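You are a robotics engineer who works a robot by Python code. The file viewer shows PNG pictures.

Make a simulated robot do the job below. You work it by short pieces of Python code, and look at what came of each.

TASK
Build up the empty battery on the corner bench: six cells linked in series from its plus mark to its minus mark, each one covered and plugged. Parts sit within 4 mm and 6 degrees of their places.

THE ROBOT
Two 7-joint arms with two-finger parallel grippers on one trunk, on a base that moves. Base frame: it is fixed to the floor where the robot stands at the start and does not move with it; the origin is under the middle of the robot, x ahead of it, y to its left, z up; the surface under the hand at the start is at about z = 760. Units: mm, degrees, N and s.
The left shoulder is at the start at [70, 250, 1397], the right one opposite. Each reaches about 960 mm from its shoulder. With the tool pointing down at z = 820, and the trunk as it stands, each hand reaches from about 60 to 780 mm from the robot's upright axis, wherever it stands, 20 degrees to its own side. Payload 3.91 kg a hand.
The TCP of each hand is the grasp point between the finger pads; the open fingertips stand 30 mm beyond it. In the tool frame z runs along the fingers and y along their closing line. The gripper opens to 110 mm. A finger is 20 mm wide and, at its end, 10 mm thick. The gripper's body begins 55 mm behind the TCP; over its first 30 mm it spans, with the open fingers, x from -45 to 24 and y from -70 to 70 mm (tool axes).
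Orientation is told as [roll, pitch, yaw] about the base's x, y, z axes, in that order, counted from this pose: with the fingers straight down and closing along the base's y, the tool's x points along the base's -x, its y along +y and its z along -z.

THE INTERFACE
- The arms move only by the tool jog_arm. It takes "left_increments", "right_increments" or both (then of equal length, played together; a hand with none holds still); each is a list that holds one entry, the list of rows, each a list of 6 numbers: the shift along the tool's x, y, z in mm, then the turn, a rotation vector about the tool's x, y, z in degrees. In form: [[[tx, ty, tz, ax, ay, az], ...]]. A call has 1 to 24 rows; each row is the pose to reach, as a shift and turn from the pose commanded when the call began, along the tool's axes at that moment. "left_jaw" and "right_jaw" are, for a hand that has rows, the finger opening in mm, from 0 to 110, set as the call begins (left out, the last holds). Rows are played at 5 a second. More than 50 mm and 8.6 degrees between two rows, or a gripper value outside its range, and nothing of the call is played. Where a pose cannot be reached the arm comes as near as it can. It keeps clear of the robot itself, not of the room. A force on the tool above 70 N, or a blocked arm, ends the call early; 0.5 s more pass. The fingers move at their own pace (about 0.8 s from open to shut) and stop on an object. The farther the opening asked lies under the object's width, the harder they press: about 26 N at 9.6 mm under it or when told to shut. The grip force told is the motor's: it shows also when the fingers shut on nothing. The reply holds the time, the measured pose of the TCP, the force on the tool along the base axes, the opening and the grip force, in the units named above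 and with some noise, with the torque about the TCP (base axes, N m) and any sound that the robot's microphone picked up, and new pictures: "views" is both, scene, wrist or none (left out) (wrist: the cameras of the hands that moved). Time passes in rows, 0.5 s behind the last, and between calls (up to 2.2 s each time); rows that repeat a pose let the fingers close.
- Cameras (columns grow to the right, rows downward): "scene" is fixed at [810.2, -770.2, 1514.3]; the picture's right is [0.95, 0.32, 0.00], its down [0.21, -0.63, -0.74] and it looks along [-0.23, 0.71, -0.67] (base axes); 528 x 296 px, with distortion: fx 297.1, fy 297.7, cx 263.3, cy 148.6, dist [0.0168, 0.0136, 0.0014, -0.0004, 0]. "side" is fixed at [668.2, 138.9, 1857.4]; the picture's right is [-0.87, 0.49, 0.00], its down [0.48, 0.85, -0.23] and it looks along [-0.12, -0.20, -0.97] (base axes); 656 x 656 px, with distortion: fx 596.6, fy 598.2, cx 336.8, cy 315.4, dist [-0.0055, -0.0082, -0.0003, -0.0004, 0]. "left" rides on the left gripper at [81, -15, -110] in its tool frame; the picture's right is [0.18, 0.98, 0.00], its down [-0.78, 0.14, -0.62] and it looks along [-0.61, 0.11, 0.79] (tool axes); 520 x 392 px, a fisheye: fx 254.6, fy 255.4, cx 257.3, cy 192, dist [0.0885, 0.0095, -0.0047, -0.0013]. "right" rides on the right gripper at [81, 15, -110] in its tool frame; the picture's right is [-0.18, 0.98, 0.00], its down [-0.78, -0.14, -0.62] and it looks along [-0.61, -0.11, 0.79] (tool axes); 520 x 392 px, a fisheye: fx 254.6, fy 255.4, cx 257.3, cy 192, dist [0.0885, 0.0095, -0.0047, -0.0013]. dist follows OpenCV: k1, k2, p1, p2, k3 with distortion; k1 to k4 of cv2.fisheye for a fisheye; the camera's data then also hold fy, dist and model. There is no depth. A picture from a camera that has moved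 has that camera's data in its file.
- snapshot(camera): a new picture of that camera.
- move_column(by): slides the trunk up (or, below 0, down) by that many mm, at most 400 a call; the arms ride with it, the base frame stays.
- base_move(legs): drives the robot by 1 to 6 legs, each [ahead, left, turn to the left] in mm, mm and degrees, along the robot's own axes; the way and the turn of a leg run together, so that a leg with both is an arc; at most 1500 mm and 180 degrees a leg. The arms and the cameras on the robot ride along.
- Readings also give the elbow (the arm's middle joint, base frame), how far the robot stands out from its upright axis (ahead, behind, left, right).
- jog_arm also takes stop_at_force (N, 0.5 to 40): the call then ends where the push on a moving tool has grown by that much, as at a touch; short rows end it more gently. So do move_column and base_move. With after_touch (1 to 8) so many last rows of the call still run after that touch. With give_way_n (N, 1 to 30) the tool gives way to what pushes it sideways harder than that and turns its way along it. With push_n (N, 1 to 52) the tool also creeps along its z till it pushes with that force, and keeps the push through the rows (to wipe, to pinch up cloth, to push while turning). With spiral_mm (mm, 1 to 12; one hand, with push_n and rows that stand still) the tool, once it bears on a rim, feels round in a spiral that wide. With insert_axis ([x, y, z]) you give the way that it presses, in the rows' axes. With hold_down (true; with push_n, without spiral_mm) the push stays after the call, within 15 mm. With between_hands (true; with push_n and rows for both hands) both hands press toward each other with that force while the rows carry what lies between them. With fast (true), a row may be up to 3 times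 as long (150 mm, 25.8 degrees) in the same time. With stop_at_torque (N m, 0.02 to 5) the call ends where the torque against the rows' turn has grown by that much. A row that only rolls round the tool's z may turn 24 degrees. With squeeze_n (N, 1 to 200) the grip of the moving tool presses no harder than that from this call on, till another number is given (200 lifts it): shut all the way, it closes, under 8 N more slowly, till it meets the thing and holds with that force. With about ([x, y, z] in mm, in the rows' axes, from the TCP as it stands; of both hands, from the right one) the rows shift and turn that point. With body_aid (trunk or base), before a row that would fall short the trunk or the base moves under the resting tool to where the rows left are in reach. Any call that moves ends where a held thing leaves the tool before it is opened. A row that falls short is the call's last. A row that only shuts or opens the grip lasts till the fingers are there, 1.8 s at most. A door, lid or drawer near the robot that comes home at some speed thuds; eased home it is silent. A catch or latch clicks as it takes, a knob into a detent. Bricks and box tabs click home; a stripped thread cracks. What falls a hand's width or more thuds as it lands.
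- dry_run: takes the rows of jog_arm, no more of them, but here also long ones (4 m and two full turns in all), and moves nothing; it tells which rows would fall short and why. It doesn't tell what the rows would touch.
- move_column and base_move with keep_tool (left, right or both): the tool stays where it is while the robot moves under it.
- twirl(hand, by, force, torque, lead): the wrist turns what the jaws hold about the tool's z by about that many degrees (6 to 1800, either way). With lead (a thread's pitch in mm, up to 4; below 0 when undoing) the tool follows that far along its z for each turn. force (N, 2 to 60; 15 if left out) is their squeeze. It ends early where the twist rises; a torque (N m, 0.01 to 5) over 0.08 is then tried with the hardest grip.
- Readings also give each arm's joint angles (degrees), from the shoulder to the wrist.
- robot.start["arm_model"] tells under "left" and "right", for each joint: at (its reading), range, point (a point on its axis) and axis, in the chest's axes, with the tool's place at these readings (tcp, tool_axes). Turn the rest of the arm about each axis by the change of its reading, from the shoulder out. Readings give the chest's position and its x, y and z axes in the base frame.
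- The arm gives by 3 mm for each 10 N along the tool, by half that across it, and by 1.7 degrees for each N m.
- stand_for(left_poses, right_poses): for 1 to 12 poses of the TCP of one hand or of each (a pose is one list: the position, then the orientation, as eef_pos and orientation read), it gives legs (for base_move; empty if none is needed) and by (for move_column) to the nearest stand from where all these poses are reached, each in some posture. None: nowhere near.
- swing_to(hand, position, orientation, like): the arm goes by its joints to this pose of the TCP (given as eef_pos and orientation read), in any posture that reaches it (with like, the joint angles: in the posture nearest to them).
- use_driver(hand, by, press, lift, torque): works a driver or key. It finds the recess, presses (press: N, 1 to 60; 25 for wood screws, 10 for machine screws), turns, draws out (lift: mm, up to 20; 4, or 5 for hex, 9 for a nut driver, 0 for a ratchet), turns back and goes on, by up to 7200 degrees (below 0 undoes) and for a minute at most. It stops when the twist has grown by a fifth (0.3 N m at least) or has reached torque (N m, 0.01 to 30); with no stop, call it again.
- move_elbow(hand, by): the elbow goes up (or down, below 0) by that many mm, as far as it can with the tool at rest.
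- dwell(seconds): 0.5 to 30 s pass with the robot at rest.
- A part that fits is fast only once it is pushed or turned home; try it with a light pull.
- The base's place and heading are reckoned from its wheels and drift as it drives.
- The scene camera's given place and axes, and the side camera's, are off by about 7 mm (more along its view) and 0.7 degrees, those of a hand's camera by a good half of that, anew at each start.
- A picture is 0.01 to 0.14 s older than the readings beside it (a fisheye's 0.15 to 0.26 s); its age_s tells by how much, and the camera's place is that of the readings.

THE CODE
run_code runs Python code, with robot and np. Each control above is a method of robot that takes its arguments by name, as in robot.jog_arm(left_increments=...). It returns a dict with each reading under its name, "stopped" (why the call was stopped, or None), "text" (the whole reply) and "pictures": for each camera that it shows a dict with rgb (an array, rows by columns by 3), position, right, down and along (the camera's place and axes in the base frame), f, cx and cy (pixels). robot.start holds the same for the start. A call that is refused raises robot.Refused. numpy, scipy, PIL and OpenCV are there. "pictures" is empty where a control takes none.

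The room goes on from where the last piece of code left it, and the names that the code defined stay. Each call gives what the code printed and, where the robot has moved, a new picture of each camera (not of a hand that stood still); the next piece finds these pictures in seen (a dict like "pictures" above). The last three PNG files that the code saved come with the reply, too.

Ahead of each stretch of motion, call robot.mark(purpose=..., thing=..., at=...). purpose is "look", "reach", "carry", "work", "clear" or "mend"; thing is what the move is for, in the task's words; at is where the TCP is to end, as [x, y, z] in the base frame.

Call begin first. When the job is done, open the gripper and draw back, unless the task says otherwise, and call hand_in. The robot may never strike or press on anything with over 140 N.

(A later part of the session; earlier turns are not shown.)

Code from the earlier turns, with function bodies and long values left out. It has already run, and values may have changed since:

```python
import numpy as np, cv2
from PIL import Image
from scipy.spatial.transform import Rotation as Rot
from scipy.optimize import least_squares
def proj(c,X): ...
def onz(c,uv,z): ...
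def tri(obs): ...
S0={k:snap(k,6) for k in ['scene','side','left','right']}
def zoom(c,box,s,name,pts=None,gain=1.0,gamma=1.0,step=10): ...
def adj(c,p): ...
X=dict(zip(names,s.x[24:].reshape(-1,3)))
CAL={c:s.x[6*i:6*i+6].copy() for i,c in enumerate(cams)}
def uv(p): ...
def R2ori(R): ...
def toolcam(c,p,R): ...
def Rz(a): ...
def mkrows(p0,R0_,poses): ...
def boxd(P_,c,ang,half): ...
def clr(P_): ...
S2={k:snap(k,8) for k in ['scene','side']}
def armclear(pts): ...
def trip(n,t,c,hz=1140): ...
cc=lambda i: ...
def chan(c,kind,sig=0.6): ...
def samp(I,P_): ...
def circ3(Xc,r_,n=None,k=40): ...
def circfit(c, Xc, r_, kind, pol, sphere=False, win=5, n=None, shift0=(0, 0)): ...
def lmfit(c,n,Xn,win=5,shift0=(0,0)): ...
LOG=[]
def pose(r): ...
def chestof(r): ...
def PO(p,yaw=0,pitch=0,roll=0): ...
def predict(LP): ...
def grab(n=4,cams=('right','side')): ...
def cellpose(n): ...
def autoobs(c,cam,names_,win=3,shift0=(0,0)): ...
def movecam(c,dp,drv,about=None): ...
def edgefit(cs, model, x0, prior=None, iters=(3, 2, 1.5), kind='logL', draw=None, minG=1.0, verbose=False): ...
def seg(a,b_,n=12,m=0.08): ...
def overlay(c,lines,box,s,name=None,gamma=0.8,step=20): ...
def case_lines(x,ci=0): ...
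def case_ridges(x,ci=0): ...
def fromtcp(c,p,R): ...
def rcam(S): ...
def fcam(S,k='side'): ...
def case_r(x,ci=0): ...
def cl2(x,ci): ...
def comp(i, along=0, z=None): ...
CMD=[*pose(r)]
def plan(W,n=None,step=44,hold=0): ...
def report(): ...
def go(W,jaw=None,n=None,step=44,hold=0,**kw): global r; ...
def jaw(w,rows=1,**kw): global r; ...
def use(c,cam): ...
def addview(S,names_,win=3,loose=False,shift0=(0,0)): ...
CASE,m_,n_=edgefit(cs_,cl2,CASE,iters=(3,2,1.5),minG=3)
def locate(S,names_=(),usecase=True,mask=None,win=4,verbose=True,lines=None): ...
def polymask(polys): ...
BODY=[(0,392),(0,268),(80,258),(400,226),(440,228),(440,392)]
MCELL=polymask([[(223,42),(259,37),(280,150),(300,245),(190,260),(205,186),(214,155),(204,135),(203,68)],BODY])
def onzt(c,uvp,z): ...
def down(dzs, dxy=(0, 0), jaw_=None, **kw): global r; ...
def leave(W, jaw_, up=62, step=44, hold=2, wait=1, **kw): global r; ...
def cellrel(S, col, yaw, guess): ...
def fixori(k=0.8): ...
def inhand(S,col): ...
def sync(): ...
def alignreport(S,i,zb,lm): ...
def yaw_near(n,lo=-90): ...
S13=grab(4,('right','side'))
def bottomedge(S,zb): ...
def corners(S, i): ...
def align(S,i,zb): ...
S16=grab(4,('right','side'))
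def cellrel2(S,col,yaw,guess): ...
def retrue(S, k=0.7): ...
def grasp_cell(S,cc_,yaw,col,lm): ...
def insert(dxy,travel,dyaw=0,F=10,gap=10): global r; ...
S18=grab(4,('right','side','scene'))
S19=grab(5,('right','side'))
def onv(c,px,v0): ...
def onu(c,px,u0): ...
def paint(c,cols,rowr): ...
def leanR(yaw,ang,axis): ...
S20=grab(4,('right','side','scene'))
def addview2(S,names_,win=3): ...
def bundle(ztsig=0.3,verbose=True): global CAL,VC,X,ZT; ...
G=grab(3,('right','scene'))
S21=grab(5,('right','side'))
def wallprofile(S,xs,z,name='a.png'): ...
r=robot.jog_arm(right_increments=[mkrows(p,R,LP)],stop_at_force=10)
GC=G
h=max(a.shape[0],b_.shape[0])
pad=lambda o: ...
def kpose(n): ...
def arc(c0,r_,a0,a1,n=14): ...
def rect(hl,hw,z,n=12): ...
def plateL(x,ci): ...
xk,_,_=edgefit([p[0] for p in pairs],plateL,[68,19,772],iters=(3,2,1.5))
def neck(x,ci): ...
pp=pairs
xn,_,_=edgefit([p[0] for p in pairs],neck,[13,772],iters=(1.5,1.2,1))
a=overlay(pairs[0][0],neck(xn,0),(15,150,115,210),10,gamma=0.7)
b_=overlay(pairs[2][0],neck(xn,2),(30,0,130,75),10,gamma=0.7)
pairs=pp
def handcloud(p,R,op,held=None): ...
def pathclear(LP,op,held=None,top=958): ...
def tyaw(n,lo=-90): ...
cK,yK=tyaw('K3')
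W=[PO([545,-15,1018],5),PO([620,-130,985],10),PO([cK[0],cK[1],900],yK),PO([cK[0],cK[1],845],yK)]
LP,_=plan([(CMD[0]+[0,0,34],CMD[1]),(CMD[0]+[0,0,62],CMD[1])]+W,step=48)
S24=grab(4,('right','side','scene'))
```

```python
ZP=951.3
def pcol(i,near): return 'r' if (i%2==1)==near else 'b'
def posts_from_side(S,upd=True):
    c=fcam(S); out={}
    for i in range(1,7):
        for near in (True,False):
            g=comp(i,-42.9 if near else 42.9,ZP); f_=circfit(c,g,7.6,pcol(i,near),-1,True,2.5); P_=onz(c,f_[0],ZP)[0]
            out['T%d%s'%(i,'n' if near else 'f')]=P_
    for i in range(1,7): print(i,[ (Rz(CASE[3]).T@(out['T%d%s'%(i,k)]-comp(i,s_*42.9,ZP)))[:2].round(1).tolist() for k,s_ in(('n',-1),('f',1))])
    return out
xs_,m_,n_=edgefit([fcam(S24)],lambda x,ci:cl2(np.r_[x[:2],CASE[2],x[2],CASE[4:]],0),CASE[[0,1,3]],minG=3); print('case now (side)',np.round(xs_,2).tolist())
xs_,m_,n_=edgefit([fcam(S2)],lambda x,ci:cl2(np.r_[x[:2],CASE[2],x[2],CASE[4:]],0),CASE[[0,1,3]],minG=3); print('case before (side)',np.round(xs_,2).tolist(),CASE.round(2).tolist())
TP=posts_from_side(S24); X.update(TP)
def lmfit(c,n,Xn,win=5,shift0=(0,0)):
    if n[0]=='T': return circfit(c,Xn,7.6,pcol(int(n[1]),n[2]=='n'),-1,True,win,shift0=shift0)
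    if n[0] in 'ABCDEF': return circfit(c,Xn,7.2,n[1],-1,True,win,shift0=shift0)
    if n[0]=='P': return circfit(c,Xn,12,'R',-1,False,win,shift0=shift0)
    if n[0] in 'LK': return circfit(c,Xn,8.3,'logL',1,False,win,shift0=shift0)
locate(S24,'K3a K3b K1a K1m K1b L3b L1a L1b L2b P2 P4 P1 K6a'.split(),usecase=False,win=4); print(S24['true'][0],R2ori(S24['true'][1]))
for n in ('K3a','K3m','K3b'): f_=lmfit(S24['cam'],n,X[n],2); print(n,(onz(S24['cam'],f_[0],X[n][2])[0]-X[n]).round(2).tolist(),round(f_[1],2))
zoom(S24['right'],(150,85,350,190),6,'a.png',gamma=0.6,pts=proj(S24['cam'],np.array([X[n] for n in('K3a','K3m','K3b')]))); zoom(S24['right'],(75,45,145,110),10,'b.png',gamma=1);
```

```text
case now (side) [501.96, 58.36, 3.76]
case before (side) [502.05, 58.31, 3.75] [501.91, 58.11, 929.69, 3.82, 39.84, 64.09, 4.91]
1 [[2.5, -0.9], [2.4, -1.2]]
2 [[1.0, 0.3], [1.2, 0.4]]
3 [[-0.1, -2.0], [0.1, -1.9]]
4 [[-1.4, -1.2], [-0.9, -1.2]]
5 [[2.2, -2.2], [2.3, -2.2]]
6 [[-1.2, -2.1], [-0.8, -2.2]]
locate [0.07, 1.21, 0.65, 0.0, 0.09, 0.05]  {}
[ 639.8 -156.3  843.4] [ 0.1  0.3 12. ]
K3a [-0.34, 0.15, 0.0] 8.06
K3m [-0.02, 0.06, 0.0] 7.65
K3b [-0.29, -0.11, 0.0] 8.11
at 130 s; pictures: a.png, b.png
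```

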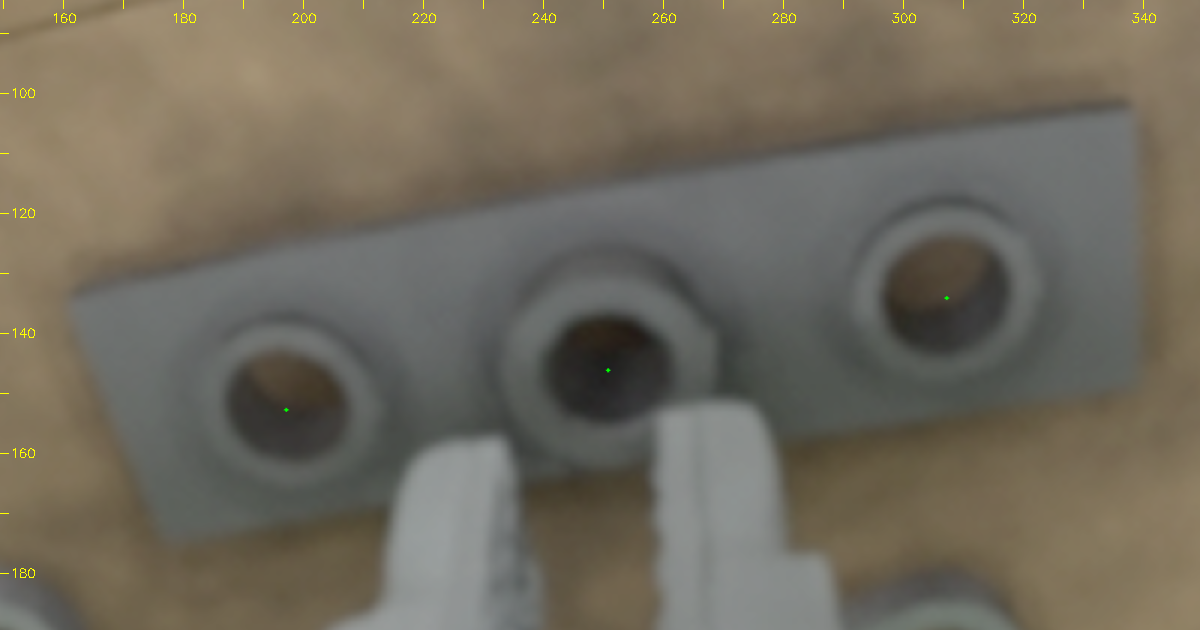

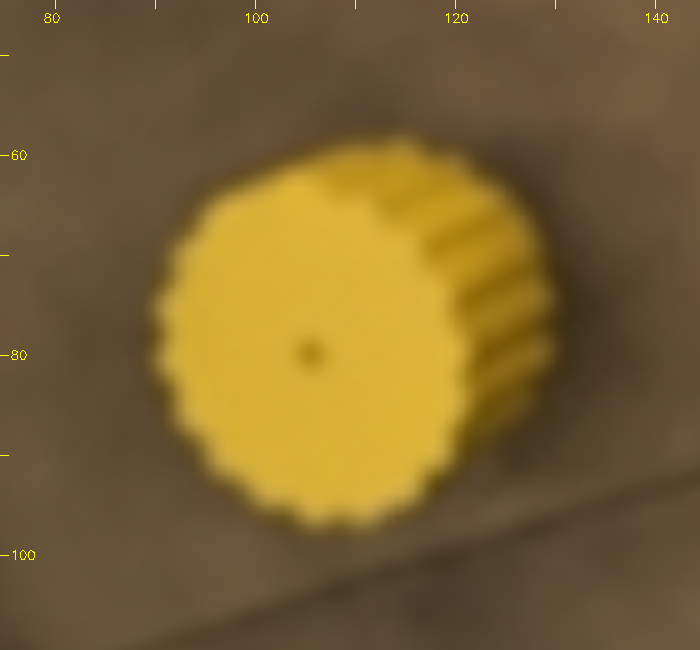

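```python
locate(S21,'P2 P1 P6 P5 K1a K1m K1b K3a K3m L1a L1b L2a K2a K2m K5a K5m K5b L5b'.split(),mask=MCELL,win=3)
locate(S19,'P2 P1 P3 P5 K1a K1m K1b K3a K3m L1a L1b K2a K2m K2b K5a K5m K5b L4a L4b'.split(),mask=MCELL,win=3)
sc24=fcam(S24,'scene')
for i in range(1,7):
  for k,s_ in(('n',-1),('f',1)):
    n='T%d%s'%(i,k); ob=[(fcam(S24),proj(fcam(S24),X[n])[0])]; row=[]
    for S,ok in ((S21,n not in('T4n','T4f','T5f','T5n')),(S19,i in(1,2,3,5))):
        if ok:
            f_=lmfit(S['cam'],n,X[n],4); ob.append((S['cam'],f_[0])); row.append((Rz(CASE[3]).T@(onz(S['cam'],f_[0],ZP)[0]-comp(i,s_*42.9,ZP)))[:2].round(1).tolist())
    if len(ob)>1:
        P_,e=tri(ob); print(n,(Rz(CASE[3]).T@(P_-comp(i,s_*42.9,ZP))).round(1),'hand only',row,[q.tolist() for q in e])
```

```text
locate [1.53, 1.47, 2.3, 0.14, -0.04, 0.15] (0.25, 156) {'K5a': [-0.2, -0.6]}
locate [0.77, 0.5, 0.72, 0.2, -0.09, 0.03] (0.33, 167) {'K5b': [-0.5, -0.1]}
T1n [ 2.6 -0.8  0.8] hand only [[2.7, -0.3], [2.6, -0.3]] [[0.1, 0.0], [-0.2, 0.0], [0.0, 0.1]]
T1f [ 2.3 -0.9  0.7] hand only [[2.6, -0.4], [2.5, -0.3]] [[0.2, 0.1], [-0.2, 0.0], [-0.1, 0.1]]
T2n [1.2 0.5 1.3] hand only [[1.4, 1.1], [1.2, 1.1]] [[0.1, 0.1], [-0.3, -0.0], [0.1, 0.1]]
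T2f [1.1 0.8 0.9] hand only [[1.5, 1.2], [1.3, 1.5]] [[0.3, 0.1], [-0.2, 0.0], [-0.2, 0.2]]
T3n [ 0.3 -1.7  1.6] hand only [[0.6, -1.3], [0.4, -1.2]] [[0.1, 0.1], [-0.3, -0.1], [0.1, 0.1]]
T3f [ 0.1 -1.5  0.8] hand only [[0.4, -1.3], [0.4, -1.1]] [[0.2, 0.1], [-0.1, 0.0], [-0.1, 0.1]]
T5n [ 2.4 -1.8  1.3] hand only [[2.5, -1.5]] [[0.1, 0.1], [-0.2, 0.1]]
T5f [ 2.4 -1.8  0.9] hand only [[2.7, -1.5]] [[0.1, 0.1], [-0.2, 0.1]]
T6n [-0.7 -1.5  1.5] hand only [[-0.4, -1.8]] [[0.0, 0.2], [-0.3, -0.0]]
T6f [-0.6 -1.9  1.1] hand only [[-0.1, -2.3]] [[0.0, 0.0], [-0.1, 0.0]]
at 130 s; pictures: none, as the robot has not moved
```

```python
ZP=952.4
for i in range(1,7):
  for k,s_ in(('n',-1),('f',1)):
    n='T%d%s'%(i,k); sd_=fcam(S24); P_=onz(sd_,proj(sd_,X[n])[0],ZP)[0]; X[n]=P_+Rz(CASE[3])@[0.05,0.35,0]
def coverinhand(S,zc=None,draw='a.png'):
    # fits x,y,z,yaw,roll of the held cover in the tool frame from its two holes, its neck hole and its outline
    TC=toolcam(rcam(S),*S['pose'])
    def Fm(x): 
        Rm=Rot.from_euler('zyx',[x[3],x[4],x[5]],degrees=True).as_matrix(); return lambda P_:P_@Rm.T+x[:3]
    def model(x,ci):
        F=Fm(x); L=[]
        for sy in(-42.9,42.9): L.append((F(arc([0,sy,-2.9],8.1,0,350,36)),0,'logL'))
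        L.append((F(seg([19.55,-68.7,0],[19.55,68.7,0],40,0.03)),0,'B'))
        for sy in(-1,1): L.append((F(seg([-19.55,sy*68.7,0],[19.55,sy*68.7,0],10)),0,'B')); L.append((F(seg([-19.55,sy*68,0],[-19.55,sy*45,0],8)),0,'B'))
        return L
    x0=np.array([0,0,31. if zc is None else zc,0,0,0])
    x,m_,n_=edgefit([TC],model,x0,prior=lambda x:(x-x0)/[3,3,1.5,2,.5,.5],iters=(4,3,2,1.5),minG=1.0)
    print('cover in hand',np.round(x,2).tolist(),m_,n_)
    if draw: overlay(TC,model(x,0),(110,110,380,240),4.4,draw,gamma=0.7)
    return x,Fm(x)
def grasp_cover(S,n,yaw,lm):
    retrue(S); c_=X[n+'m']; tgt=np.r_[c_[:2],803.2]
    robot.mark(purpose='reach',thing='cover',at=tgt.tolist())
    go([PO(tgt+[0,0,20],yaw),PO(tgt,yaw)],jaw=36,n=5)
    assert r['stopped'] is None and abs(r['right_force'][2])<8
    jaw(0); G=grab(3,('right',)); G['zc']=coverinhand(G)[0][2]; CMD[0]=tgt.copy(); return G
G=grasp_cover(S24,'K3',yK,None)
```

```text
t 131.4 stop None pos [640.4, -157.3, 803.9] ori [0.1, 0.3, 12.5] F [-0.2, -0.4, -0.5] T [0.01, -0.03, -0.04] open 35.7 grip 0.0 q [59, 45, -111, 92, -120, 51, -113] elbow [568, -429, 1239] chz 1398.6
   meas-target [-0.1 -1.7  0.7]
t 132.0 stop None pos [640.5, -155.7, 804.0] ori [-0.4, 0.2, 12.5] F [-0.2, -0.2, 0.9] T [0.01, -0.01, -0.06] open 25.1 grip 26.3 q [59, 45, -111, 92, -120, 51, -113] elbow [568, -428, 1239] chz 1398.6
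cover in hand [0.21, -0.14, 33.39, 0.21, -3.84, -0.33] 0.31 140
at 132 s; pictures: scene, right, side, a.png
```

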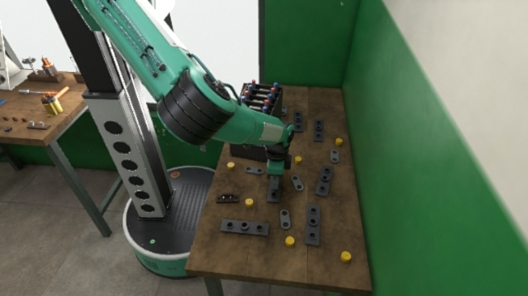

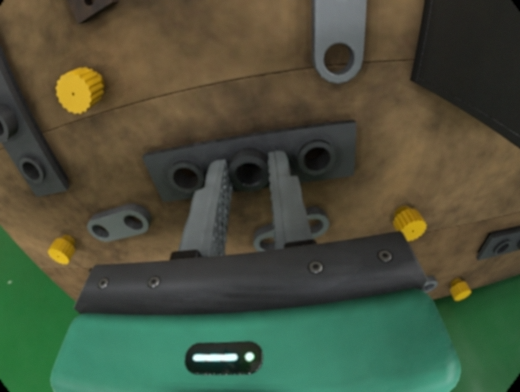

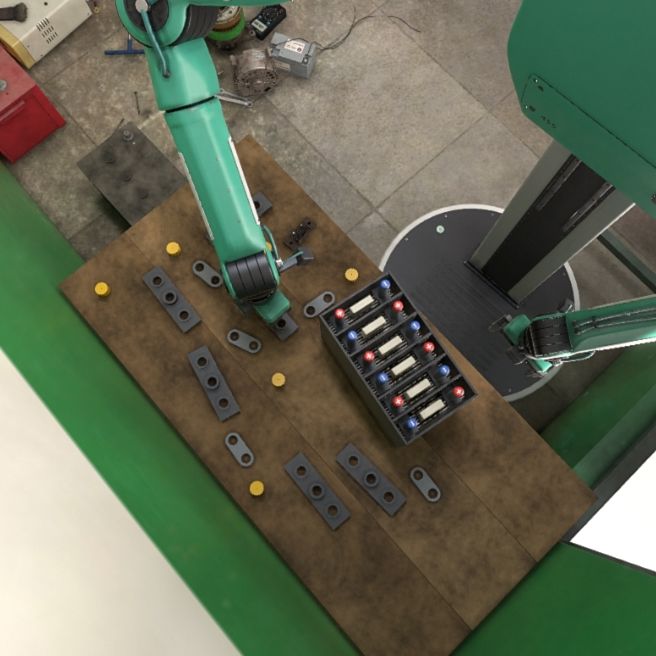

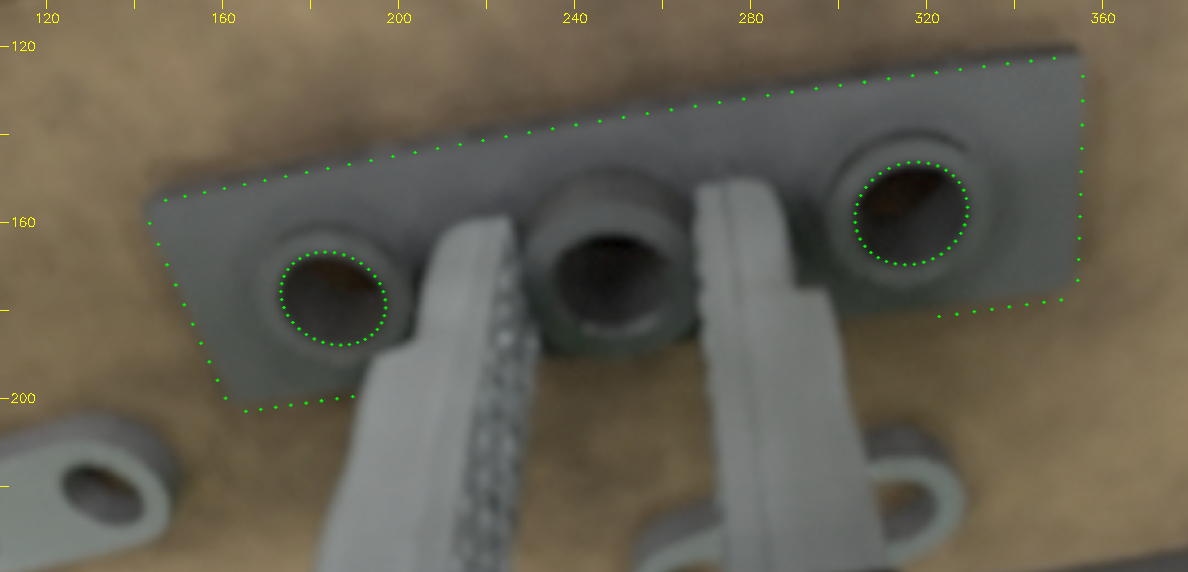

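```python
locate(G,'K1b L3b L1a L1b L2a L2b P2 P4 P1 K6a K3a K3b'.split(),usecase=False,win=4); print(G['true'][0])
TC=toolcam(rcam(G),*G['pose'])
def cmodel(x,hl,hw,hc,rh,hs=42.9):
    Rm=Rot.from_euler('zyx',[x[3],x[4],x[5]],degrees=True).as_matrix(); F=lambda P_:P_@Rm.T+x[:3]; L=[]
    for sy in(-hs,hs): L.append((F(arc([0,sy,-hc],rh,0,350,36)),0,'logL'))
    L.append((F(seg([hw,-hl,0],[hw,hl,0],40,0.03)),0,'B'))
    for sy in(-1,1): L.append((F(seg([-hw,sy*hl,0],[hw,sy*hl,0],10)),0,'B')); L.append((F(seg([-hw,sy*hl,0],[-hw,sy*47,0],8)),0,'B'))
    L.append((F(arc([0,0,-8.6],7.7,-80,80,14)),0,'logL'))
    return L
x0=np.array([0,0,32.3,0,68.5,18.8,2.9,8.1])
x,m_,n_=edgefit([TC],lambda x,ci:cmodel(np.r_[x[:4],0,0],*x[4:]),x0,prior=lambda x:(x-x0)/[3,3,1,2,2,2,.3,1],iters=(4,3,2,1.5),verbose=True); print(np.round(x,2).tolist(),m_,n_)
overlay(TC,cmodel(np.r_[x[:4],0,0],*x[4:]),(110,110,380,240),4.4,'a.png',gamma=0.6); KD=x[4:].copy()
```

```text
locate [0.68, 0.26, 0.99, 0.18, 0.04, -0.01]  {'K1b': [-0.5, 0.4], 'L3b': [-0.2, -0.8], 'L2a': [2.5, 0.0], 'L2b': [-3.5, 0.8], 'P4': [-1.7, 0.3]}
[ 641.2 -155.4  805. ]
  cam 0 line 0 n 36 / 36 med 0.02 sd 0.28
  cam 0 line 1 n 36 / 36 med 0.0 sd 0.22
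  cam 0 line 2 n 40 / 40 med -0.0 sd 0.26
  cam 0 line 3 n 10 / 10 med 0.08 sd 0.29
  cam 0 line 4 n 8 / 8 med -0.18 sd 0.46
  cam 0 line 5 n 10 / 10 med 0.1 sd 0.34
  cam 0 line 6 n 7 / 8 med 0.22 sd 0.25
  cam 0 line 7 n 9 / 14 med 0.51 sd 0.77
[0.14, -0.13, 34.61, 0.37, 68.87, 19.78, 4.37, 8.07] 0.15 164
at 132 s; pictures: a.png
```

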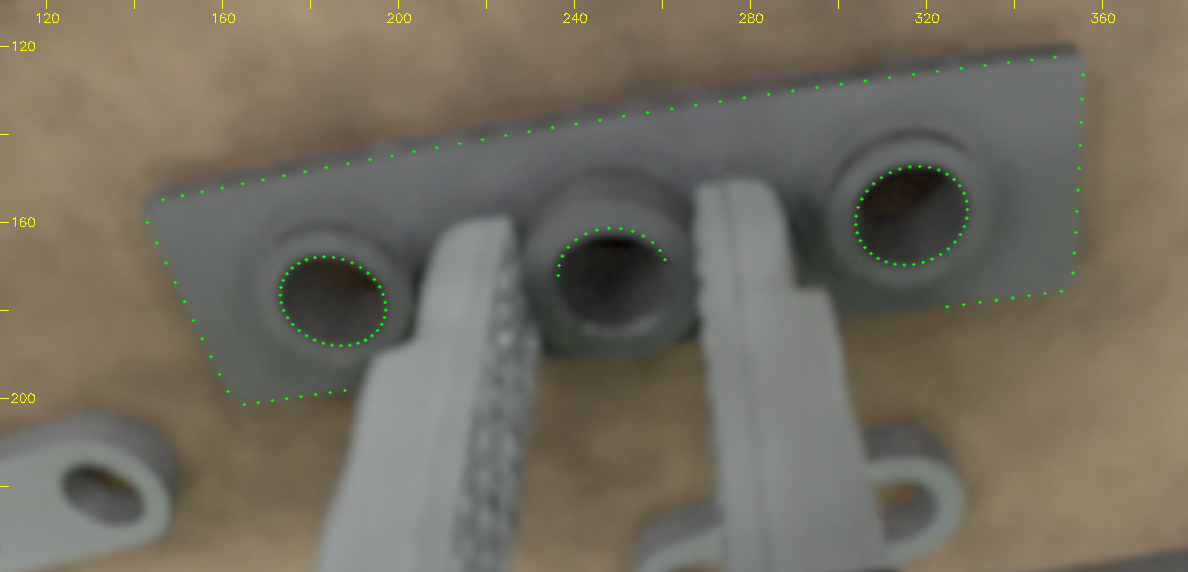

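```python
KD=np.array([68.85,19.75,4.45,8.07])
def coverinhand(S,zc=33,draw='a.png'):
    TC=toolcam(rcam(S),*S['pose']); x0=np.array([0,0,zc,0,0,0.])
    def md(x,ci):
        L=cmodel(x,*KD)[:-1]; return L
    x,m_,n_=edgefit([TC],md,x0,prior=lambda x:(x-x0)/[2,1,1.5,2,.3,.3],iters=(4,3,2,1.5),minG=1.0)
    print('cover in hand',np.round(x,2).tolist(),m_,n_)
    if draw: overlay(TC,md(x,0),(110,110,380,240),4.4,draw,gamma=0.7)
    return x
xin=coverinhand(G,34.5,None); retrue(G,0.5)
def postpose(i):
    a,b_=X['T%dn'%i],X['T%df'%i]; d=b_-a; return (a+b_)/2,np.degrees(np.arctan2(d[1],d[0]))
HK=[[x_,y,z] for x_ in(-20,20) for y in(-69,0,69) for z in(34,45)]
c6,y6=postpose(6); ty=y6-90+xin[3]; t=np.r_[c6[:2],965.5+xin[2]+10]; print(t,ty)
p_=CMD[0]
W=[PO(p_+[0,0,40],yK),PO([632,-155,935],-12),PO([580,-110,1022],-52),PO([t[0]+12,t[1]-10,1028],ty+6),PO(t,ty)]
LP,_=plan(W,hold=2); predict(LP); pathclear(LP,25,HK)
robot.mark(purpose='carry',thing='cover',at=[t[0],t[1],968])
go(W,hold=2)
S25=grab(4,('right','side','scene')); xin=coverinhand(S25,xin[2],'b.png')
c=rcam(S25); overlay(c,cl2(CASE,0)+[np.array([X[n] for n in X if n[0] in 'TLP'])],(0,0,520,270),2.4,'a.png');
```

```text
cover in hand [0.2, -0.13, 34.59, 0.31, 0.12, -0.11] 0.14 153
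[ 507.9  -42.9 1010.1] -85.9619117155443
rows 19 ikerr 0.0 armclear 58 q [  61.   41.  -95.  127. -122.   85.   11.] elbow [ 589. -402. 1244.]
case clearance [43, 43, 43, 45, 48, 53, 55, 55, 54, 51, 49, 42, 34, 26, 24, 25, 25, 13, 7] wall 215
t 136.4 stop None pos [506.4, -44.8, 1008.4] ori [0.0, 0.1, -85.8] F [0.1, -0.3, -0.6] T [0.0, -0.02, -0.01] open 25.1 grip 26.4 q [61, 42, -95, 128, -122, 85, 11] elbow [586, -403, 1243] chz 1396.3
   meas-target [-1.5 -1.9 -1.7]
cover in hand [0.1, 0.15, 35.2, 0.63, -1.31, 0.13] 0.24 116
at 136 s; pictures: scene, right, side, b.png, a.png
```

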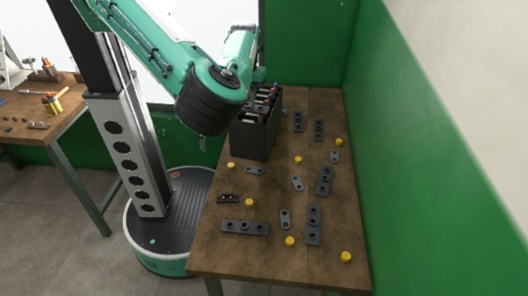

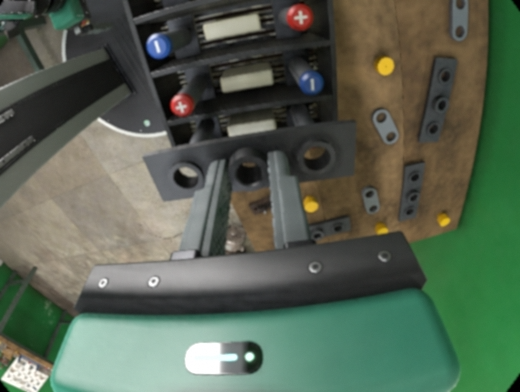

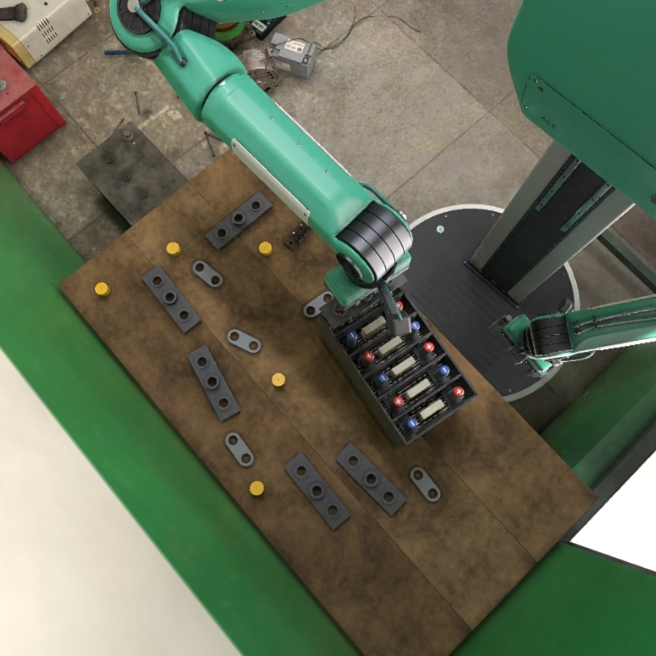

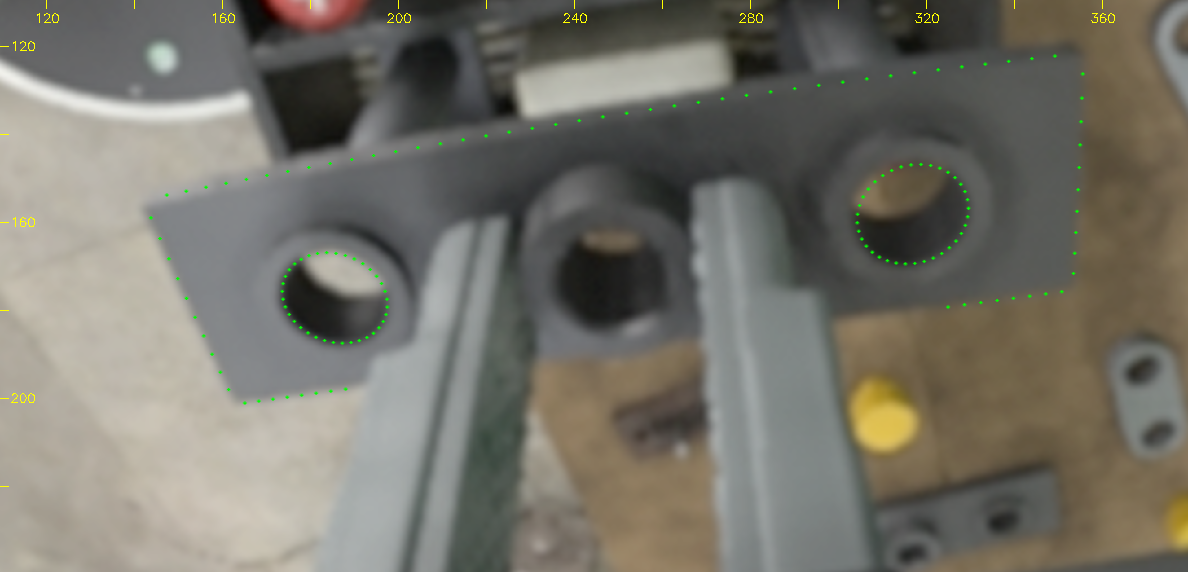

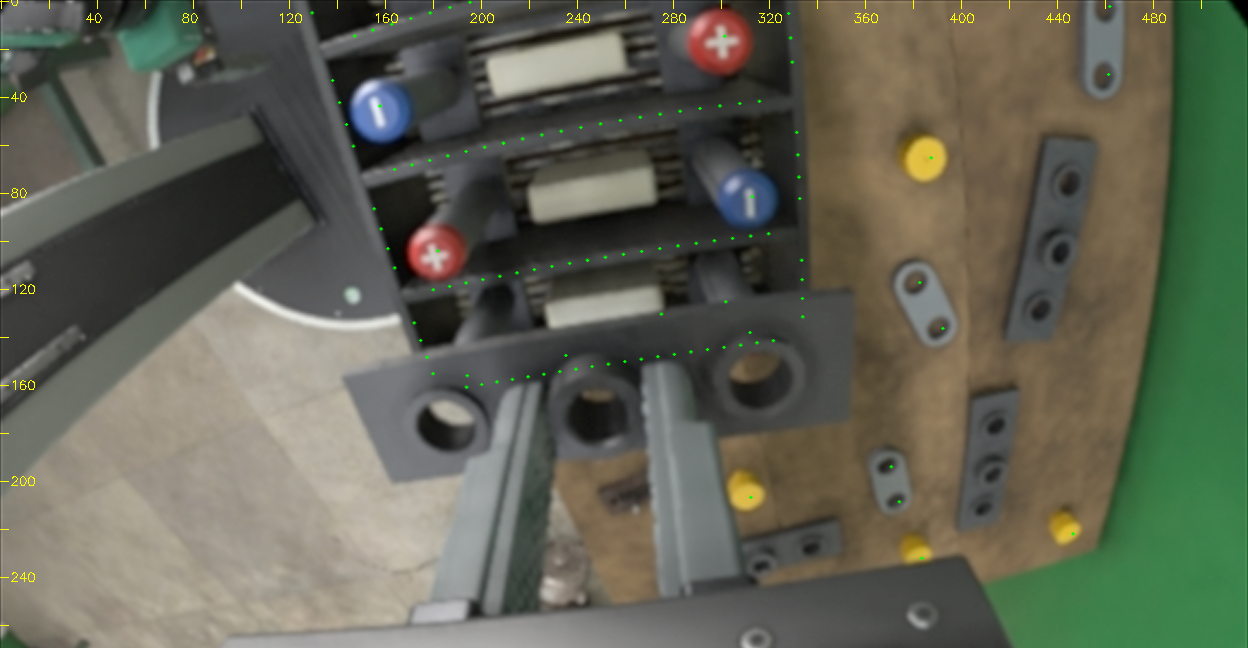

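```python
def locate(S,names_=(),usecase=True,mask=None,win=4,verbose=True,lines=None,so=.3):
    c0=rcam(S); p,R=S['pose']; x=np.zeros(6)
    def Wd(x,P_): return (P_-p-x[:3])@Rot.from_rotvec(np.radians(x[3:])).as_matrix()+p
    if mask is not None: c0['mask']=mask
    for it,w_ in enumerate((win,1.5)):
        obs={}
        for n in names_:
            Xn=Wd(x,X[n]); q=proj(c0,Xn)[0]
            if not(6<q[0]<514 and 6<q[1]<386) or (Xn-c0['position'])@c0['along']<=0: continue
            if mask is not None and mask[int(q[1])-3:int(q[1])+4,int(q[0])-3:int(q[0])+4].any(): continue
            f_=lmfit(c0,n,Xn,w_)
            if f_ is not None and f_[2]>1.0: obs[n]=f_[0]
        ns=list(obs)
        def prior(x):
            o=[x/[3,3,3,so,so,so]]
            if ns: o.append(((proj(c0,Wd(x,np.array([X[n] for n in ns])))-np.array([obs[n] for n in ns]))/0.2).ravel())
            return np.concatenate(o)
        if ns: x=least_squares(prior,x,loss='soft_l1').x; x=least_squares(prior,x,loss='cauchy',f_scale=1.5).x
    if usecase:
        Ls=cl2(CASE,0) if lines is None else lines
        x,m_,n_=edgefit([c0],lambda x,ci:[(Wd(x,L[0]),L[1],L[2]) for L in Ls],x,prior,iters=(3,2,1.5),minG=3)
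    e=prior(x)[6:].reshape(-1,2)*0.2
    if verbose: print('locate',np.round(x,2).tolist(),'n',len(ns),(m_,n_) if usecase else '',{n:q.round(1).tolist() for n,q in zip(ns,e) if np.abs(q).max()>0.6 or n[0]=='T'})
    Rn=Rot.from_rotvec(np.radians(x[3:])).as_matrix()@R
    S['true']=(p+x[:3],Rn); S['cam']=adj(fromtcp(S['right'],*S['true']),CAL['right']); return S['true']
GONE={'K3'}
def table(): return [n for n in X if n[0] in 'KLP' and n[:2] not in GONE]
MCOV=polymask([[(140,150),(357,116),(358,180),(305,186),(316,245),(170,262),(188,203),(160,207)],BODY])
xin=coverinhand(G,34.5,None)
def coveralign(S,i,xin):
    p_,R_=S['true']; Rm=Rot.from_euler('zyx',xin[3:],degrees=True).as_matrix()
    H=[p_+R_@(xin[:3]+Rm@[0,sy,10]) for sy in(-42.9,42.9)]; H.sort(key=lambda h:h[0])
    cc,yy=postpose(i); d=H[1]-H[0]; dyaw=yy-np.degrees(np.arctan2(d[1],d[0])); dd=cc-(H[0]+H[1])/2
    print('true',p_.round(1),R2ori(R_).round(2).tolist(),'shift',dd[:2].round(2).tolist(),'dyaw',round(dyaw,2),'underside z',round(H[0][2],1),round(H[1][2],1)); return dd[:2],dyaw
locate(S25,'T4n T4f T5n T5f'.split()+table(),usecase=False,mask=MCOV,win=5); coveralign(S25,6,xin)
locate(S25,'T4n T4f T5n T5f'.split(),usecase=False,mask=MCOV,win=5,so=.15); coveralign(S25,6,xin)
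locate(S25,'T4n T4f T5n T5f'.split()+table(),usecase=False,mask=MCOV,win=5)
overlay(S25['cam'],cl2(CASE,0)+[arc(X[n]-[0,0,dz_],7.3,0,360,24) for n in('T6n','T6f') for dz_ in(22,50)],(140,60,380,200),5,'a.png',gamma=0.6);
```

```text
cover in hand [0.2, -0.13, 34.59, 0.31, 0.12, -0.11] 0.14 153
locate [1.06, 1.16, 2.41, -0.08, -0.08, 0.16] n 18  {'T4n': [-0.3, -1.0], 'T4f': [0.0, -0.1], 'T5n': [0.1, -0.0], 'T5f': [-0.0, 0.2]}
true [ 507.5  -43.6 1010.8] [0.08, 0.01, -85.64] shift [0.53, 0.55] dyaw -0.32 underside z 966.1 966.4
locate [0.97, 1.16, 2.54, 0.0, -0.02, 0.03] n 4  {'T4n': [-0.1, -0.7], 'T4f': [-0.1, -0.1], 'T5n': [0.4, 0.1], 'T5f': [0.0, 0.1]}
true [ 507.4  -43.6 1010.9] [0.02, 0.1, -85.77] shift [0.66, 0.49] dyaw -0.19 underside z 966.3 966.4
locate [1.06, 1.16, 2.41, -0.08, -0.08, 0.16] n 18  {'T4n': [-0.3, -1.0], 'T4f': [0.0, -0.1], 'T5n': [0.1, -0.0], 'T5f': [-0.0, 0.2]}
at 136 s; pictures: a.png
```

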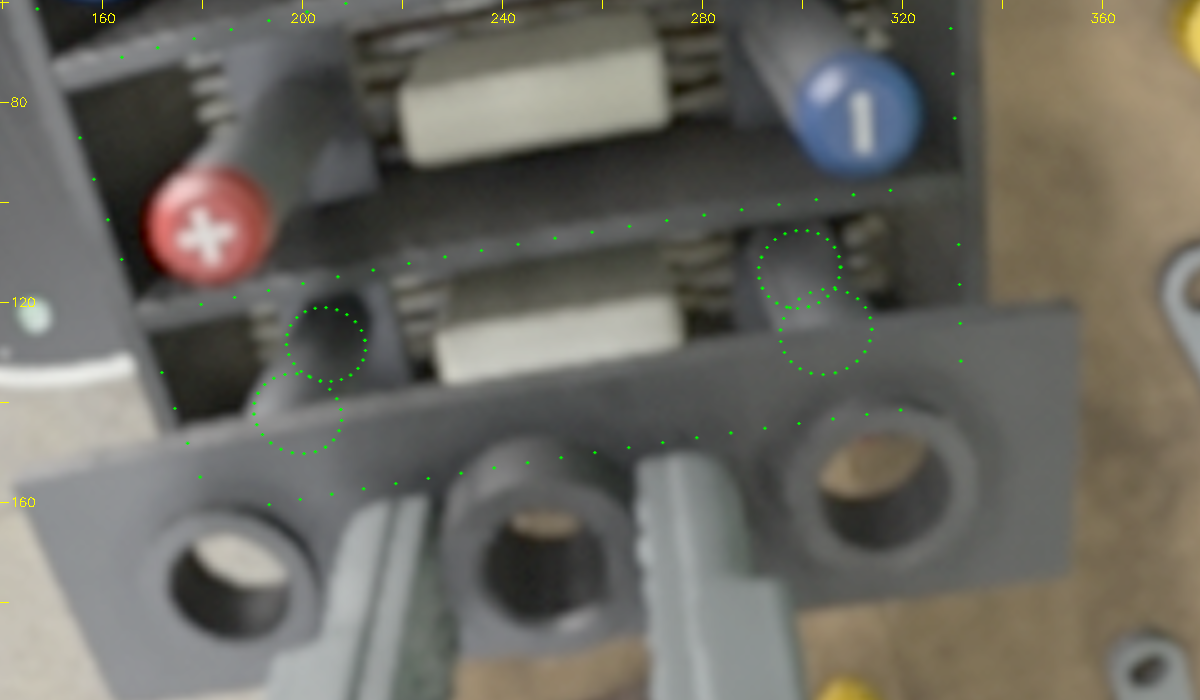

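```python
def lower(dxy,dyaw,gap,travel,ctr=(0,0),F=6,over=9):
    global r
    p,R=CMD; R2_=Rz(dyaw)@R; dxy=np.array(dxy); ctr=np.array(ctr)
    zs=[max(gap-6,1),gap-1,gap+2,gap+5]+list(np.linspace(gap+5,travel-6,max(2,int((travel-11-gap)/5)+1))[1:])+list(np.arange(travel-3.5,travel+over,2.))
    LP=[(p+np.r_[dxy+ctr*np.clip((z-gap-7)/12,0,1),-z],R2_) for z in zs]
    r=robot.jog_arm(right_increments=[mkrows(p,R,LP)],stop_at_force=F); z0=LOG[-1]['right_eef_pos'][2]; report()
    print('   went down',round(z0-r['right_eef_pos'][2],1),'of expected',round(travel,1))
    CMD[0]=pose(r)[0].copy(); CMD[1]=R2_
def postoff(i): return (Rz(CASE[3]).T@(postpose(i)[0]-comp(i)))[:2]
print(postoff(6))
lower((0.6,0.5),-0.25,9,44,(Rz(CASE[3])@[0.2,1.0,0])[:2])
S26=grab(3,('right','side','scene'))
zoom(S26['right'],(110,40,400,240),4,'a.png',gamma=0.6); zoom(S26['scene'],(215,75,290,140),12,'b.png',gamma=0.6);
```

```text
[-0.7 -1.6]
t 139.4 stop stopped in row 12 (right hand): the force on the tool changed by as much as was asked; the commanded pose now lies on the row's line, as far along as the tool got pos [507.2, -41.2, 968.2] ori [-0.1, -0.1, -86.4] F [-1.2, -1.4, -0.4] T [-0.03, 0.02, -0.03] open 25.1 grip 26.0 q [58, 40, -97, 123, -126, 81, 11] elbow [582, -394, 1230] chz 1395.6
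   >> ["stopped in row 12 (right hand): the force on the tool changed by as much as was asked; the commanded pose now lies on the row's line, as far along as the tool got"]
   went down 40.2 of expected 44
at 139 s; pictures: scene, right, side, a.png, b.png
```

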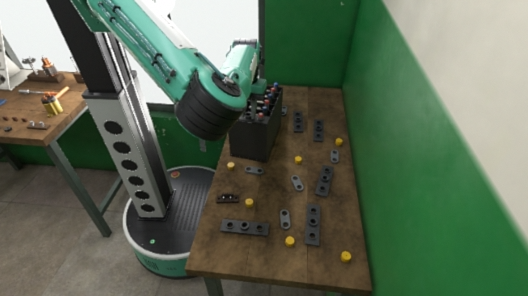

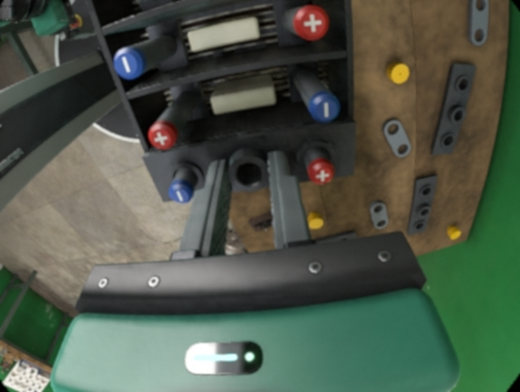

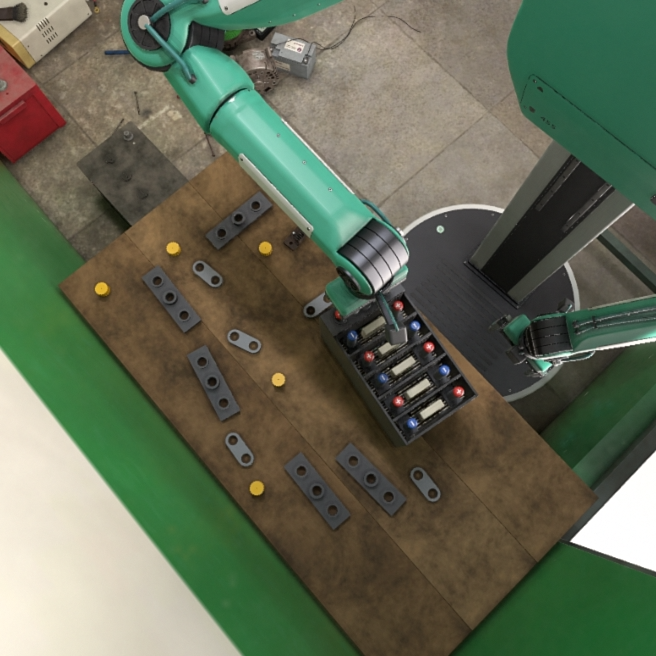

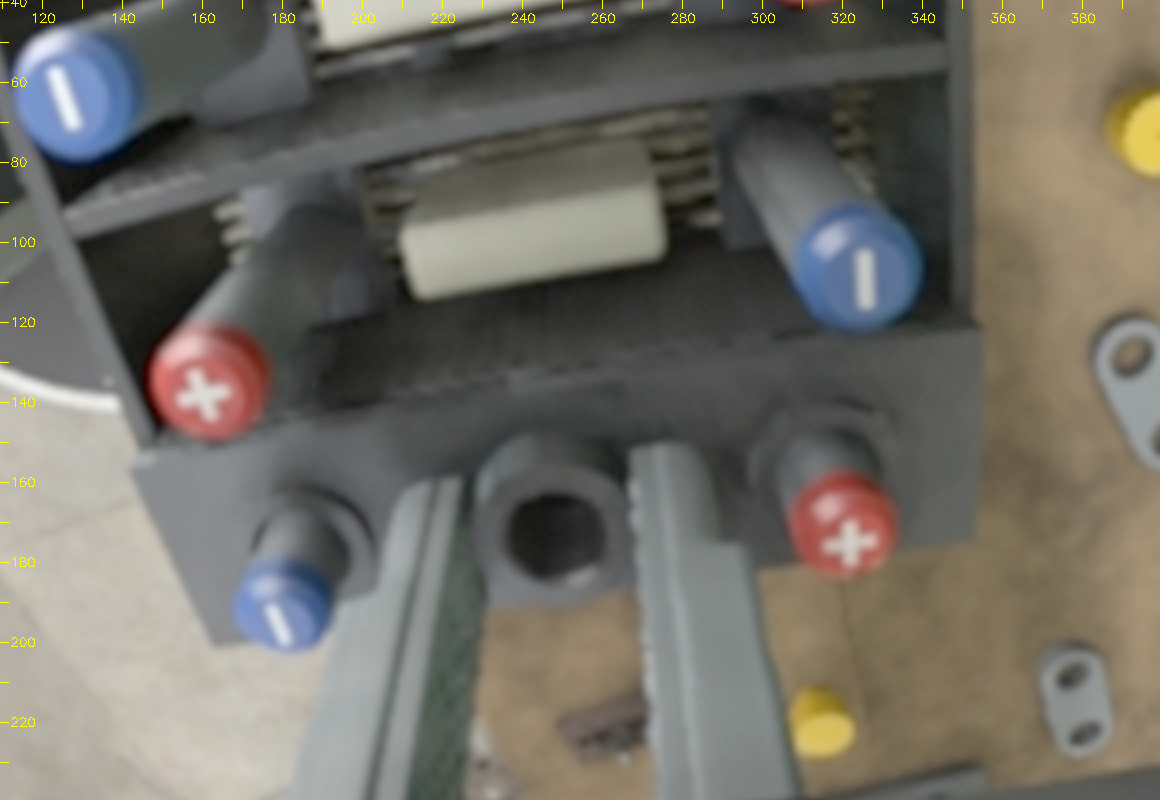

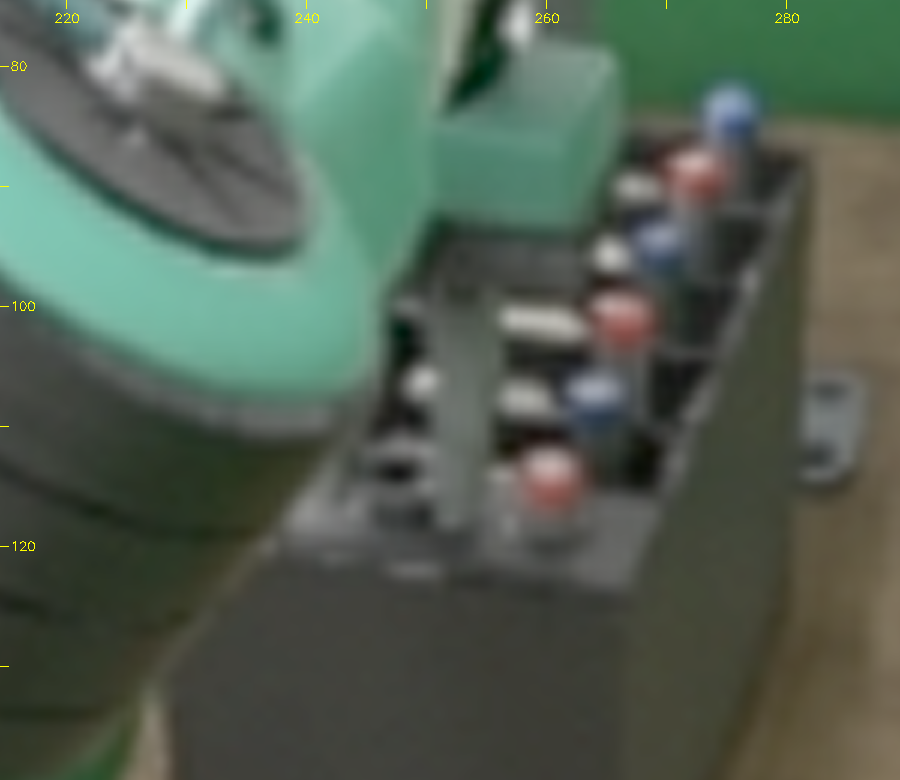

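```python
def covercheck(S,i,lm,zc):
    locate(S,lm+table(),usecase=False,mask=MCOV,win=5); x=coverinhand(S,zc,None); p_,R_=S['true']
    c_=p_+R_@x[:3]; print('plate top above rim',round(c_[2]-CASE[2],1),'offset',(Rz(CASE[3]).T@(c_-comp(i)))[:2].round(1),'tcp z',round(p_[2],1)); return c_
covercheck(S26,6,'T4n T4f T5n T5f'.split(),34.6)
for n in ('T6n','T6f'):
    f_=lmfit(S26['cam'],n,X[n],4); print(n,(Rz(CASE[3]).T@(onz(S26['cam'],f_[0],ZP)[0]-X[n])).round(1))
```

```text
locate [1.27, 0.03, 1.64, -0.05, -0.05, 0.27] n 16  {'T4n': [0.0, -1.6], 'T4f': [-0.2, -0.1], 'T5n': [0.0, 0.1], 'T5f': [0.1, 0.1]}
cover in hand [0.31, 0.04, 34.56, 0.15, 0.21, 0.13] 0.24 110
plate top above rim 5.6 offset [-0.1  0.3] tcp z 969.8
T6n [0.2 1.3 0. ]
T6f [-0.1  1.1  0. ]
at 139 s; pictures: none, as the robot has not moved
```

```python
def to_cover(n,via,lo=-90,yaw=None):
    cK,yK=tyaw(n,lo); yK=yK if yaw is None else yaw; print(cK,yK)
    W=via(cK,yK)+[PO([cK[0],cK[1],890],yK),PO([cK[0],cK[1],843],yK)]
    LP,_=plan([(CMD[0]+[0,0,20],CMD[1]),(CMD[0]+[0,0,36],CMD[1])]+W,step=48); predict(LP); pathclear(LP,34)
    return W,cK,yK
robot.mark(purpose='clear',thing='cover',at=(CMD[0]+[0,0,36]).tolist())
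jaw(33)
W,cK,yK=to_cover('K1',lambda c,y:[PO([530,-105,1015],-84),PO([592,-295,965],y)])
robot.mark(purpose='reach',thing='cover',at=[cK[0],cK[1],801.5])
leave(W,33,up=36,wait=0,step=48)
S27=grab(4,('right','side','scene'))
locate(S27,table(),usecase=False,win=4,mask=polymask([[(205,155),(285,145),(316,245),(170,262)],BODY])); print(S27['true'][0],R2ori(S27['true'][1]))
zoom(S27['side'],(310,260,420,360),9,'a.png',gamma=0.6); zoom(S27['scene'],(215,75,290,140),12,'b.png',gamma=0.6);
```

```text
t 140.6 stop None pos [507.1, -40.8, 967.8] ori [-0.1, -0.1, -86.4] F [-0.6, -0.8, -0.3] T [0.01, -0.02, -0.03] open 33.1 grip 0.1 q [58, 40, -97, 123, -126, 81, 11] elbow [581, -394, 1228] chz 1395.6
[ 604.3 -335.7  775.1] -77.96618717127447
rows 13 ikerr 0.0 armclear 146 q [  51.   70. -104.  103. -121.   47.  -38.] elbow [ 473. -563. 1294.]
case clearance [-10, 17, 25, 52, 88, 129, 146, 154, 162, 166, 164, 163, 163] wall 290
t 144.7 stop None pos [605.9, -337.4, 842.9] ori [0.0, -0.1, -78.0] F [-0.3, 0.3, -0.6] T [0.01, -0.01, 0.04] open 33.1 grip 0.1 q [52, 70, -104, 103, -121, 47, -38] elbow [473, -562, 1295] chz 1394.4
   meas-target [ 1.6 -1.7 -0.1]
locate [0.5, 1.23, 0.66, 0.05, 0.03, -0.02] n 10  {}
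[ 606.4 -336.2  843.6] [ -0.  -0. -78.]
at 145 s; pictures: scene, right, side, a.png, b.png
```

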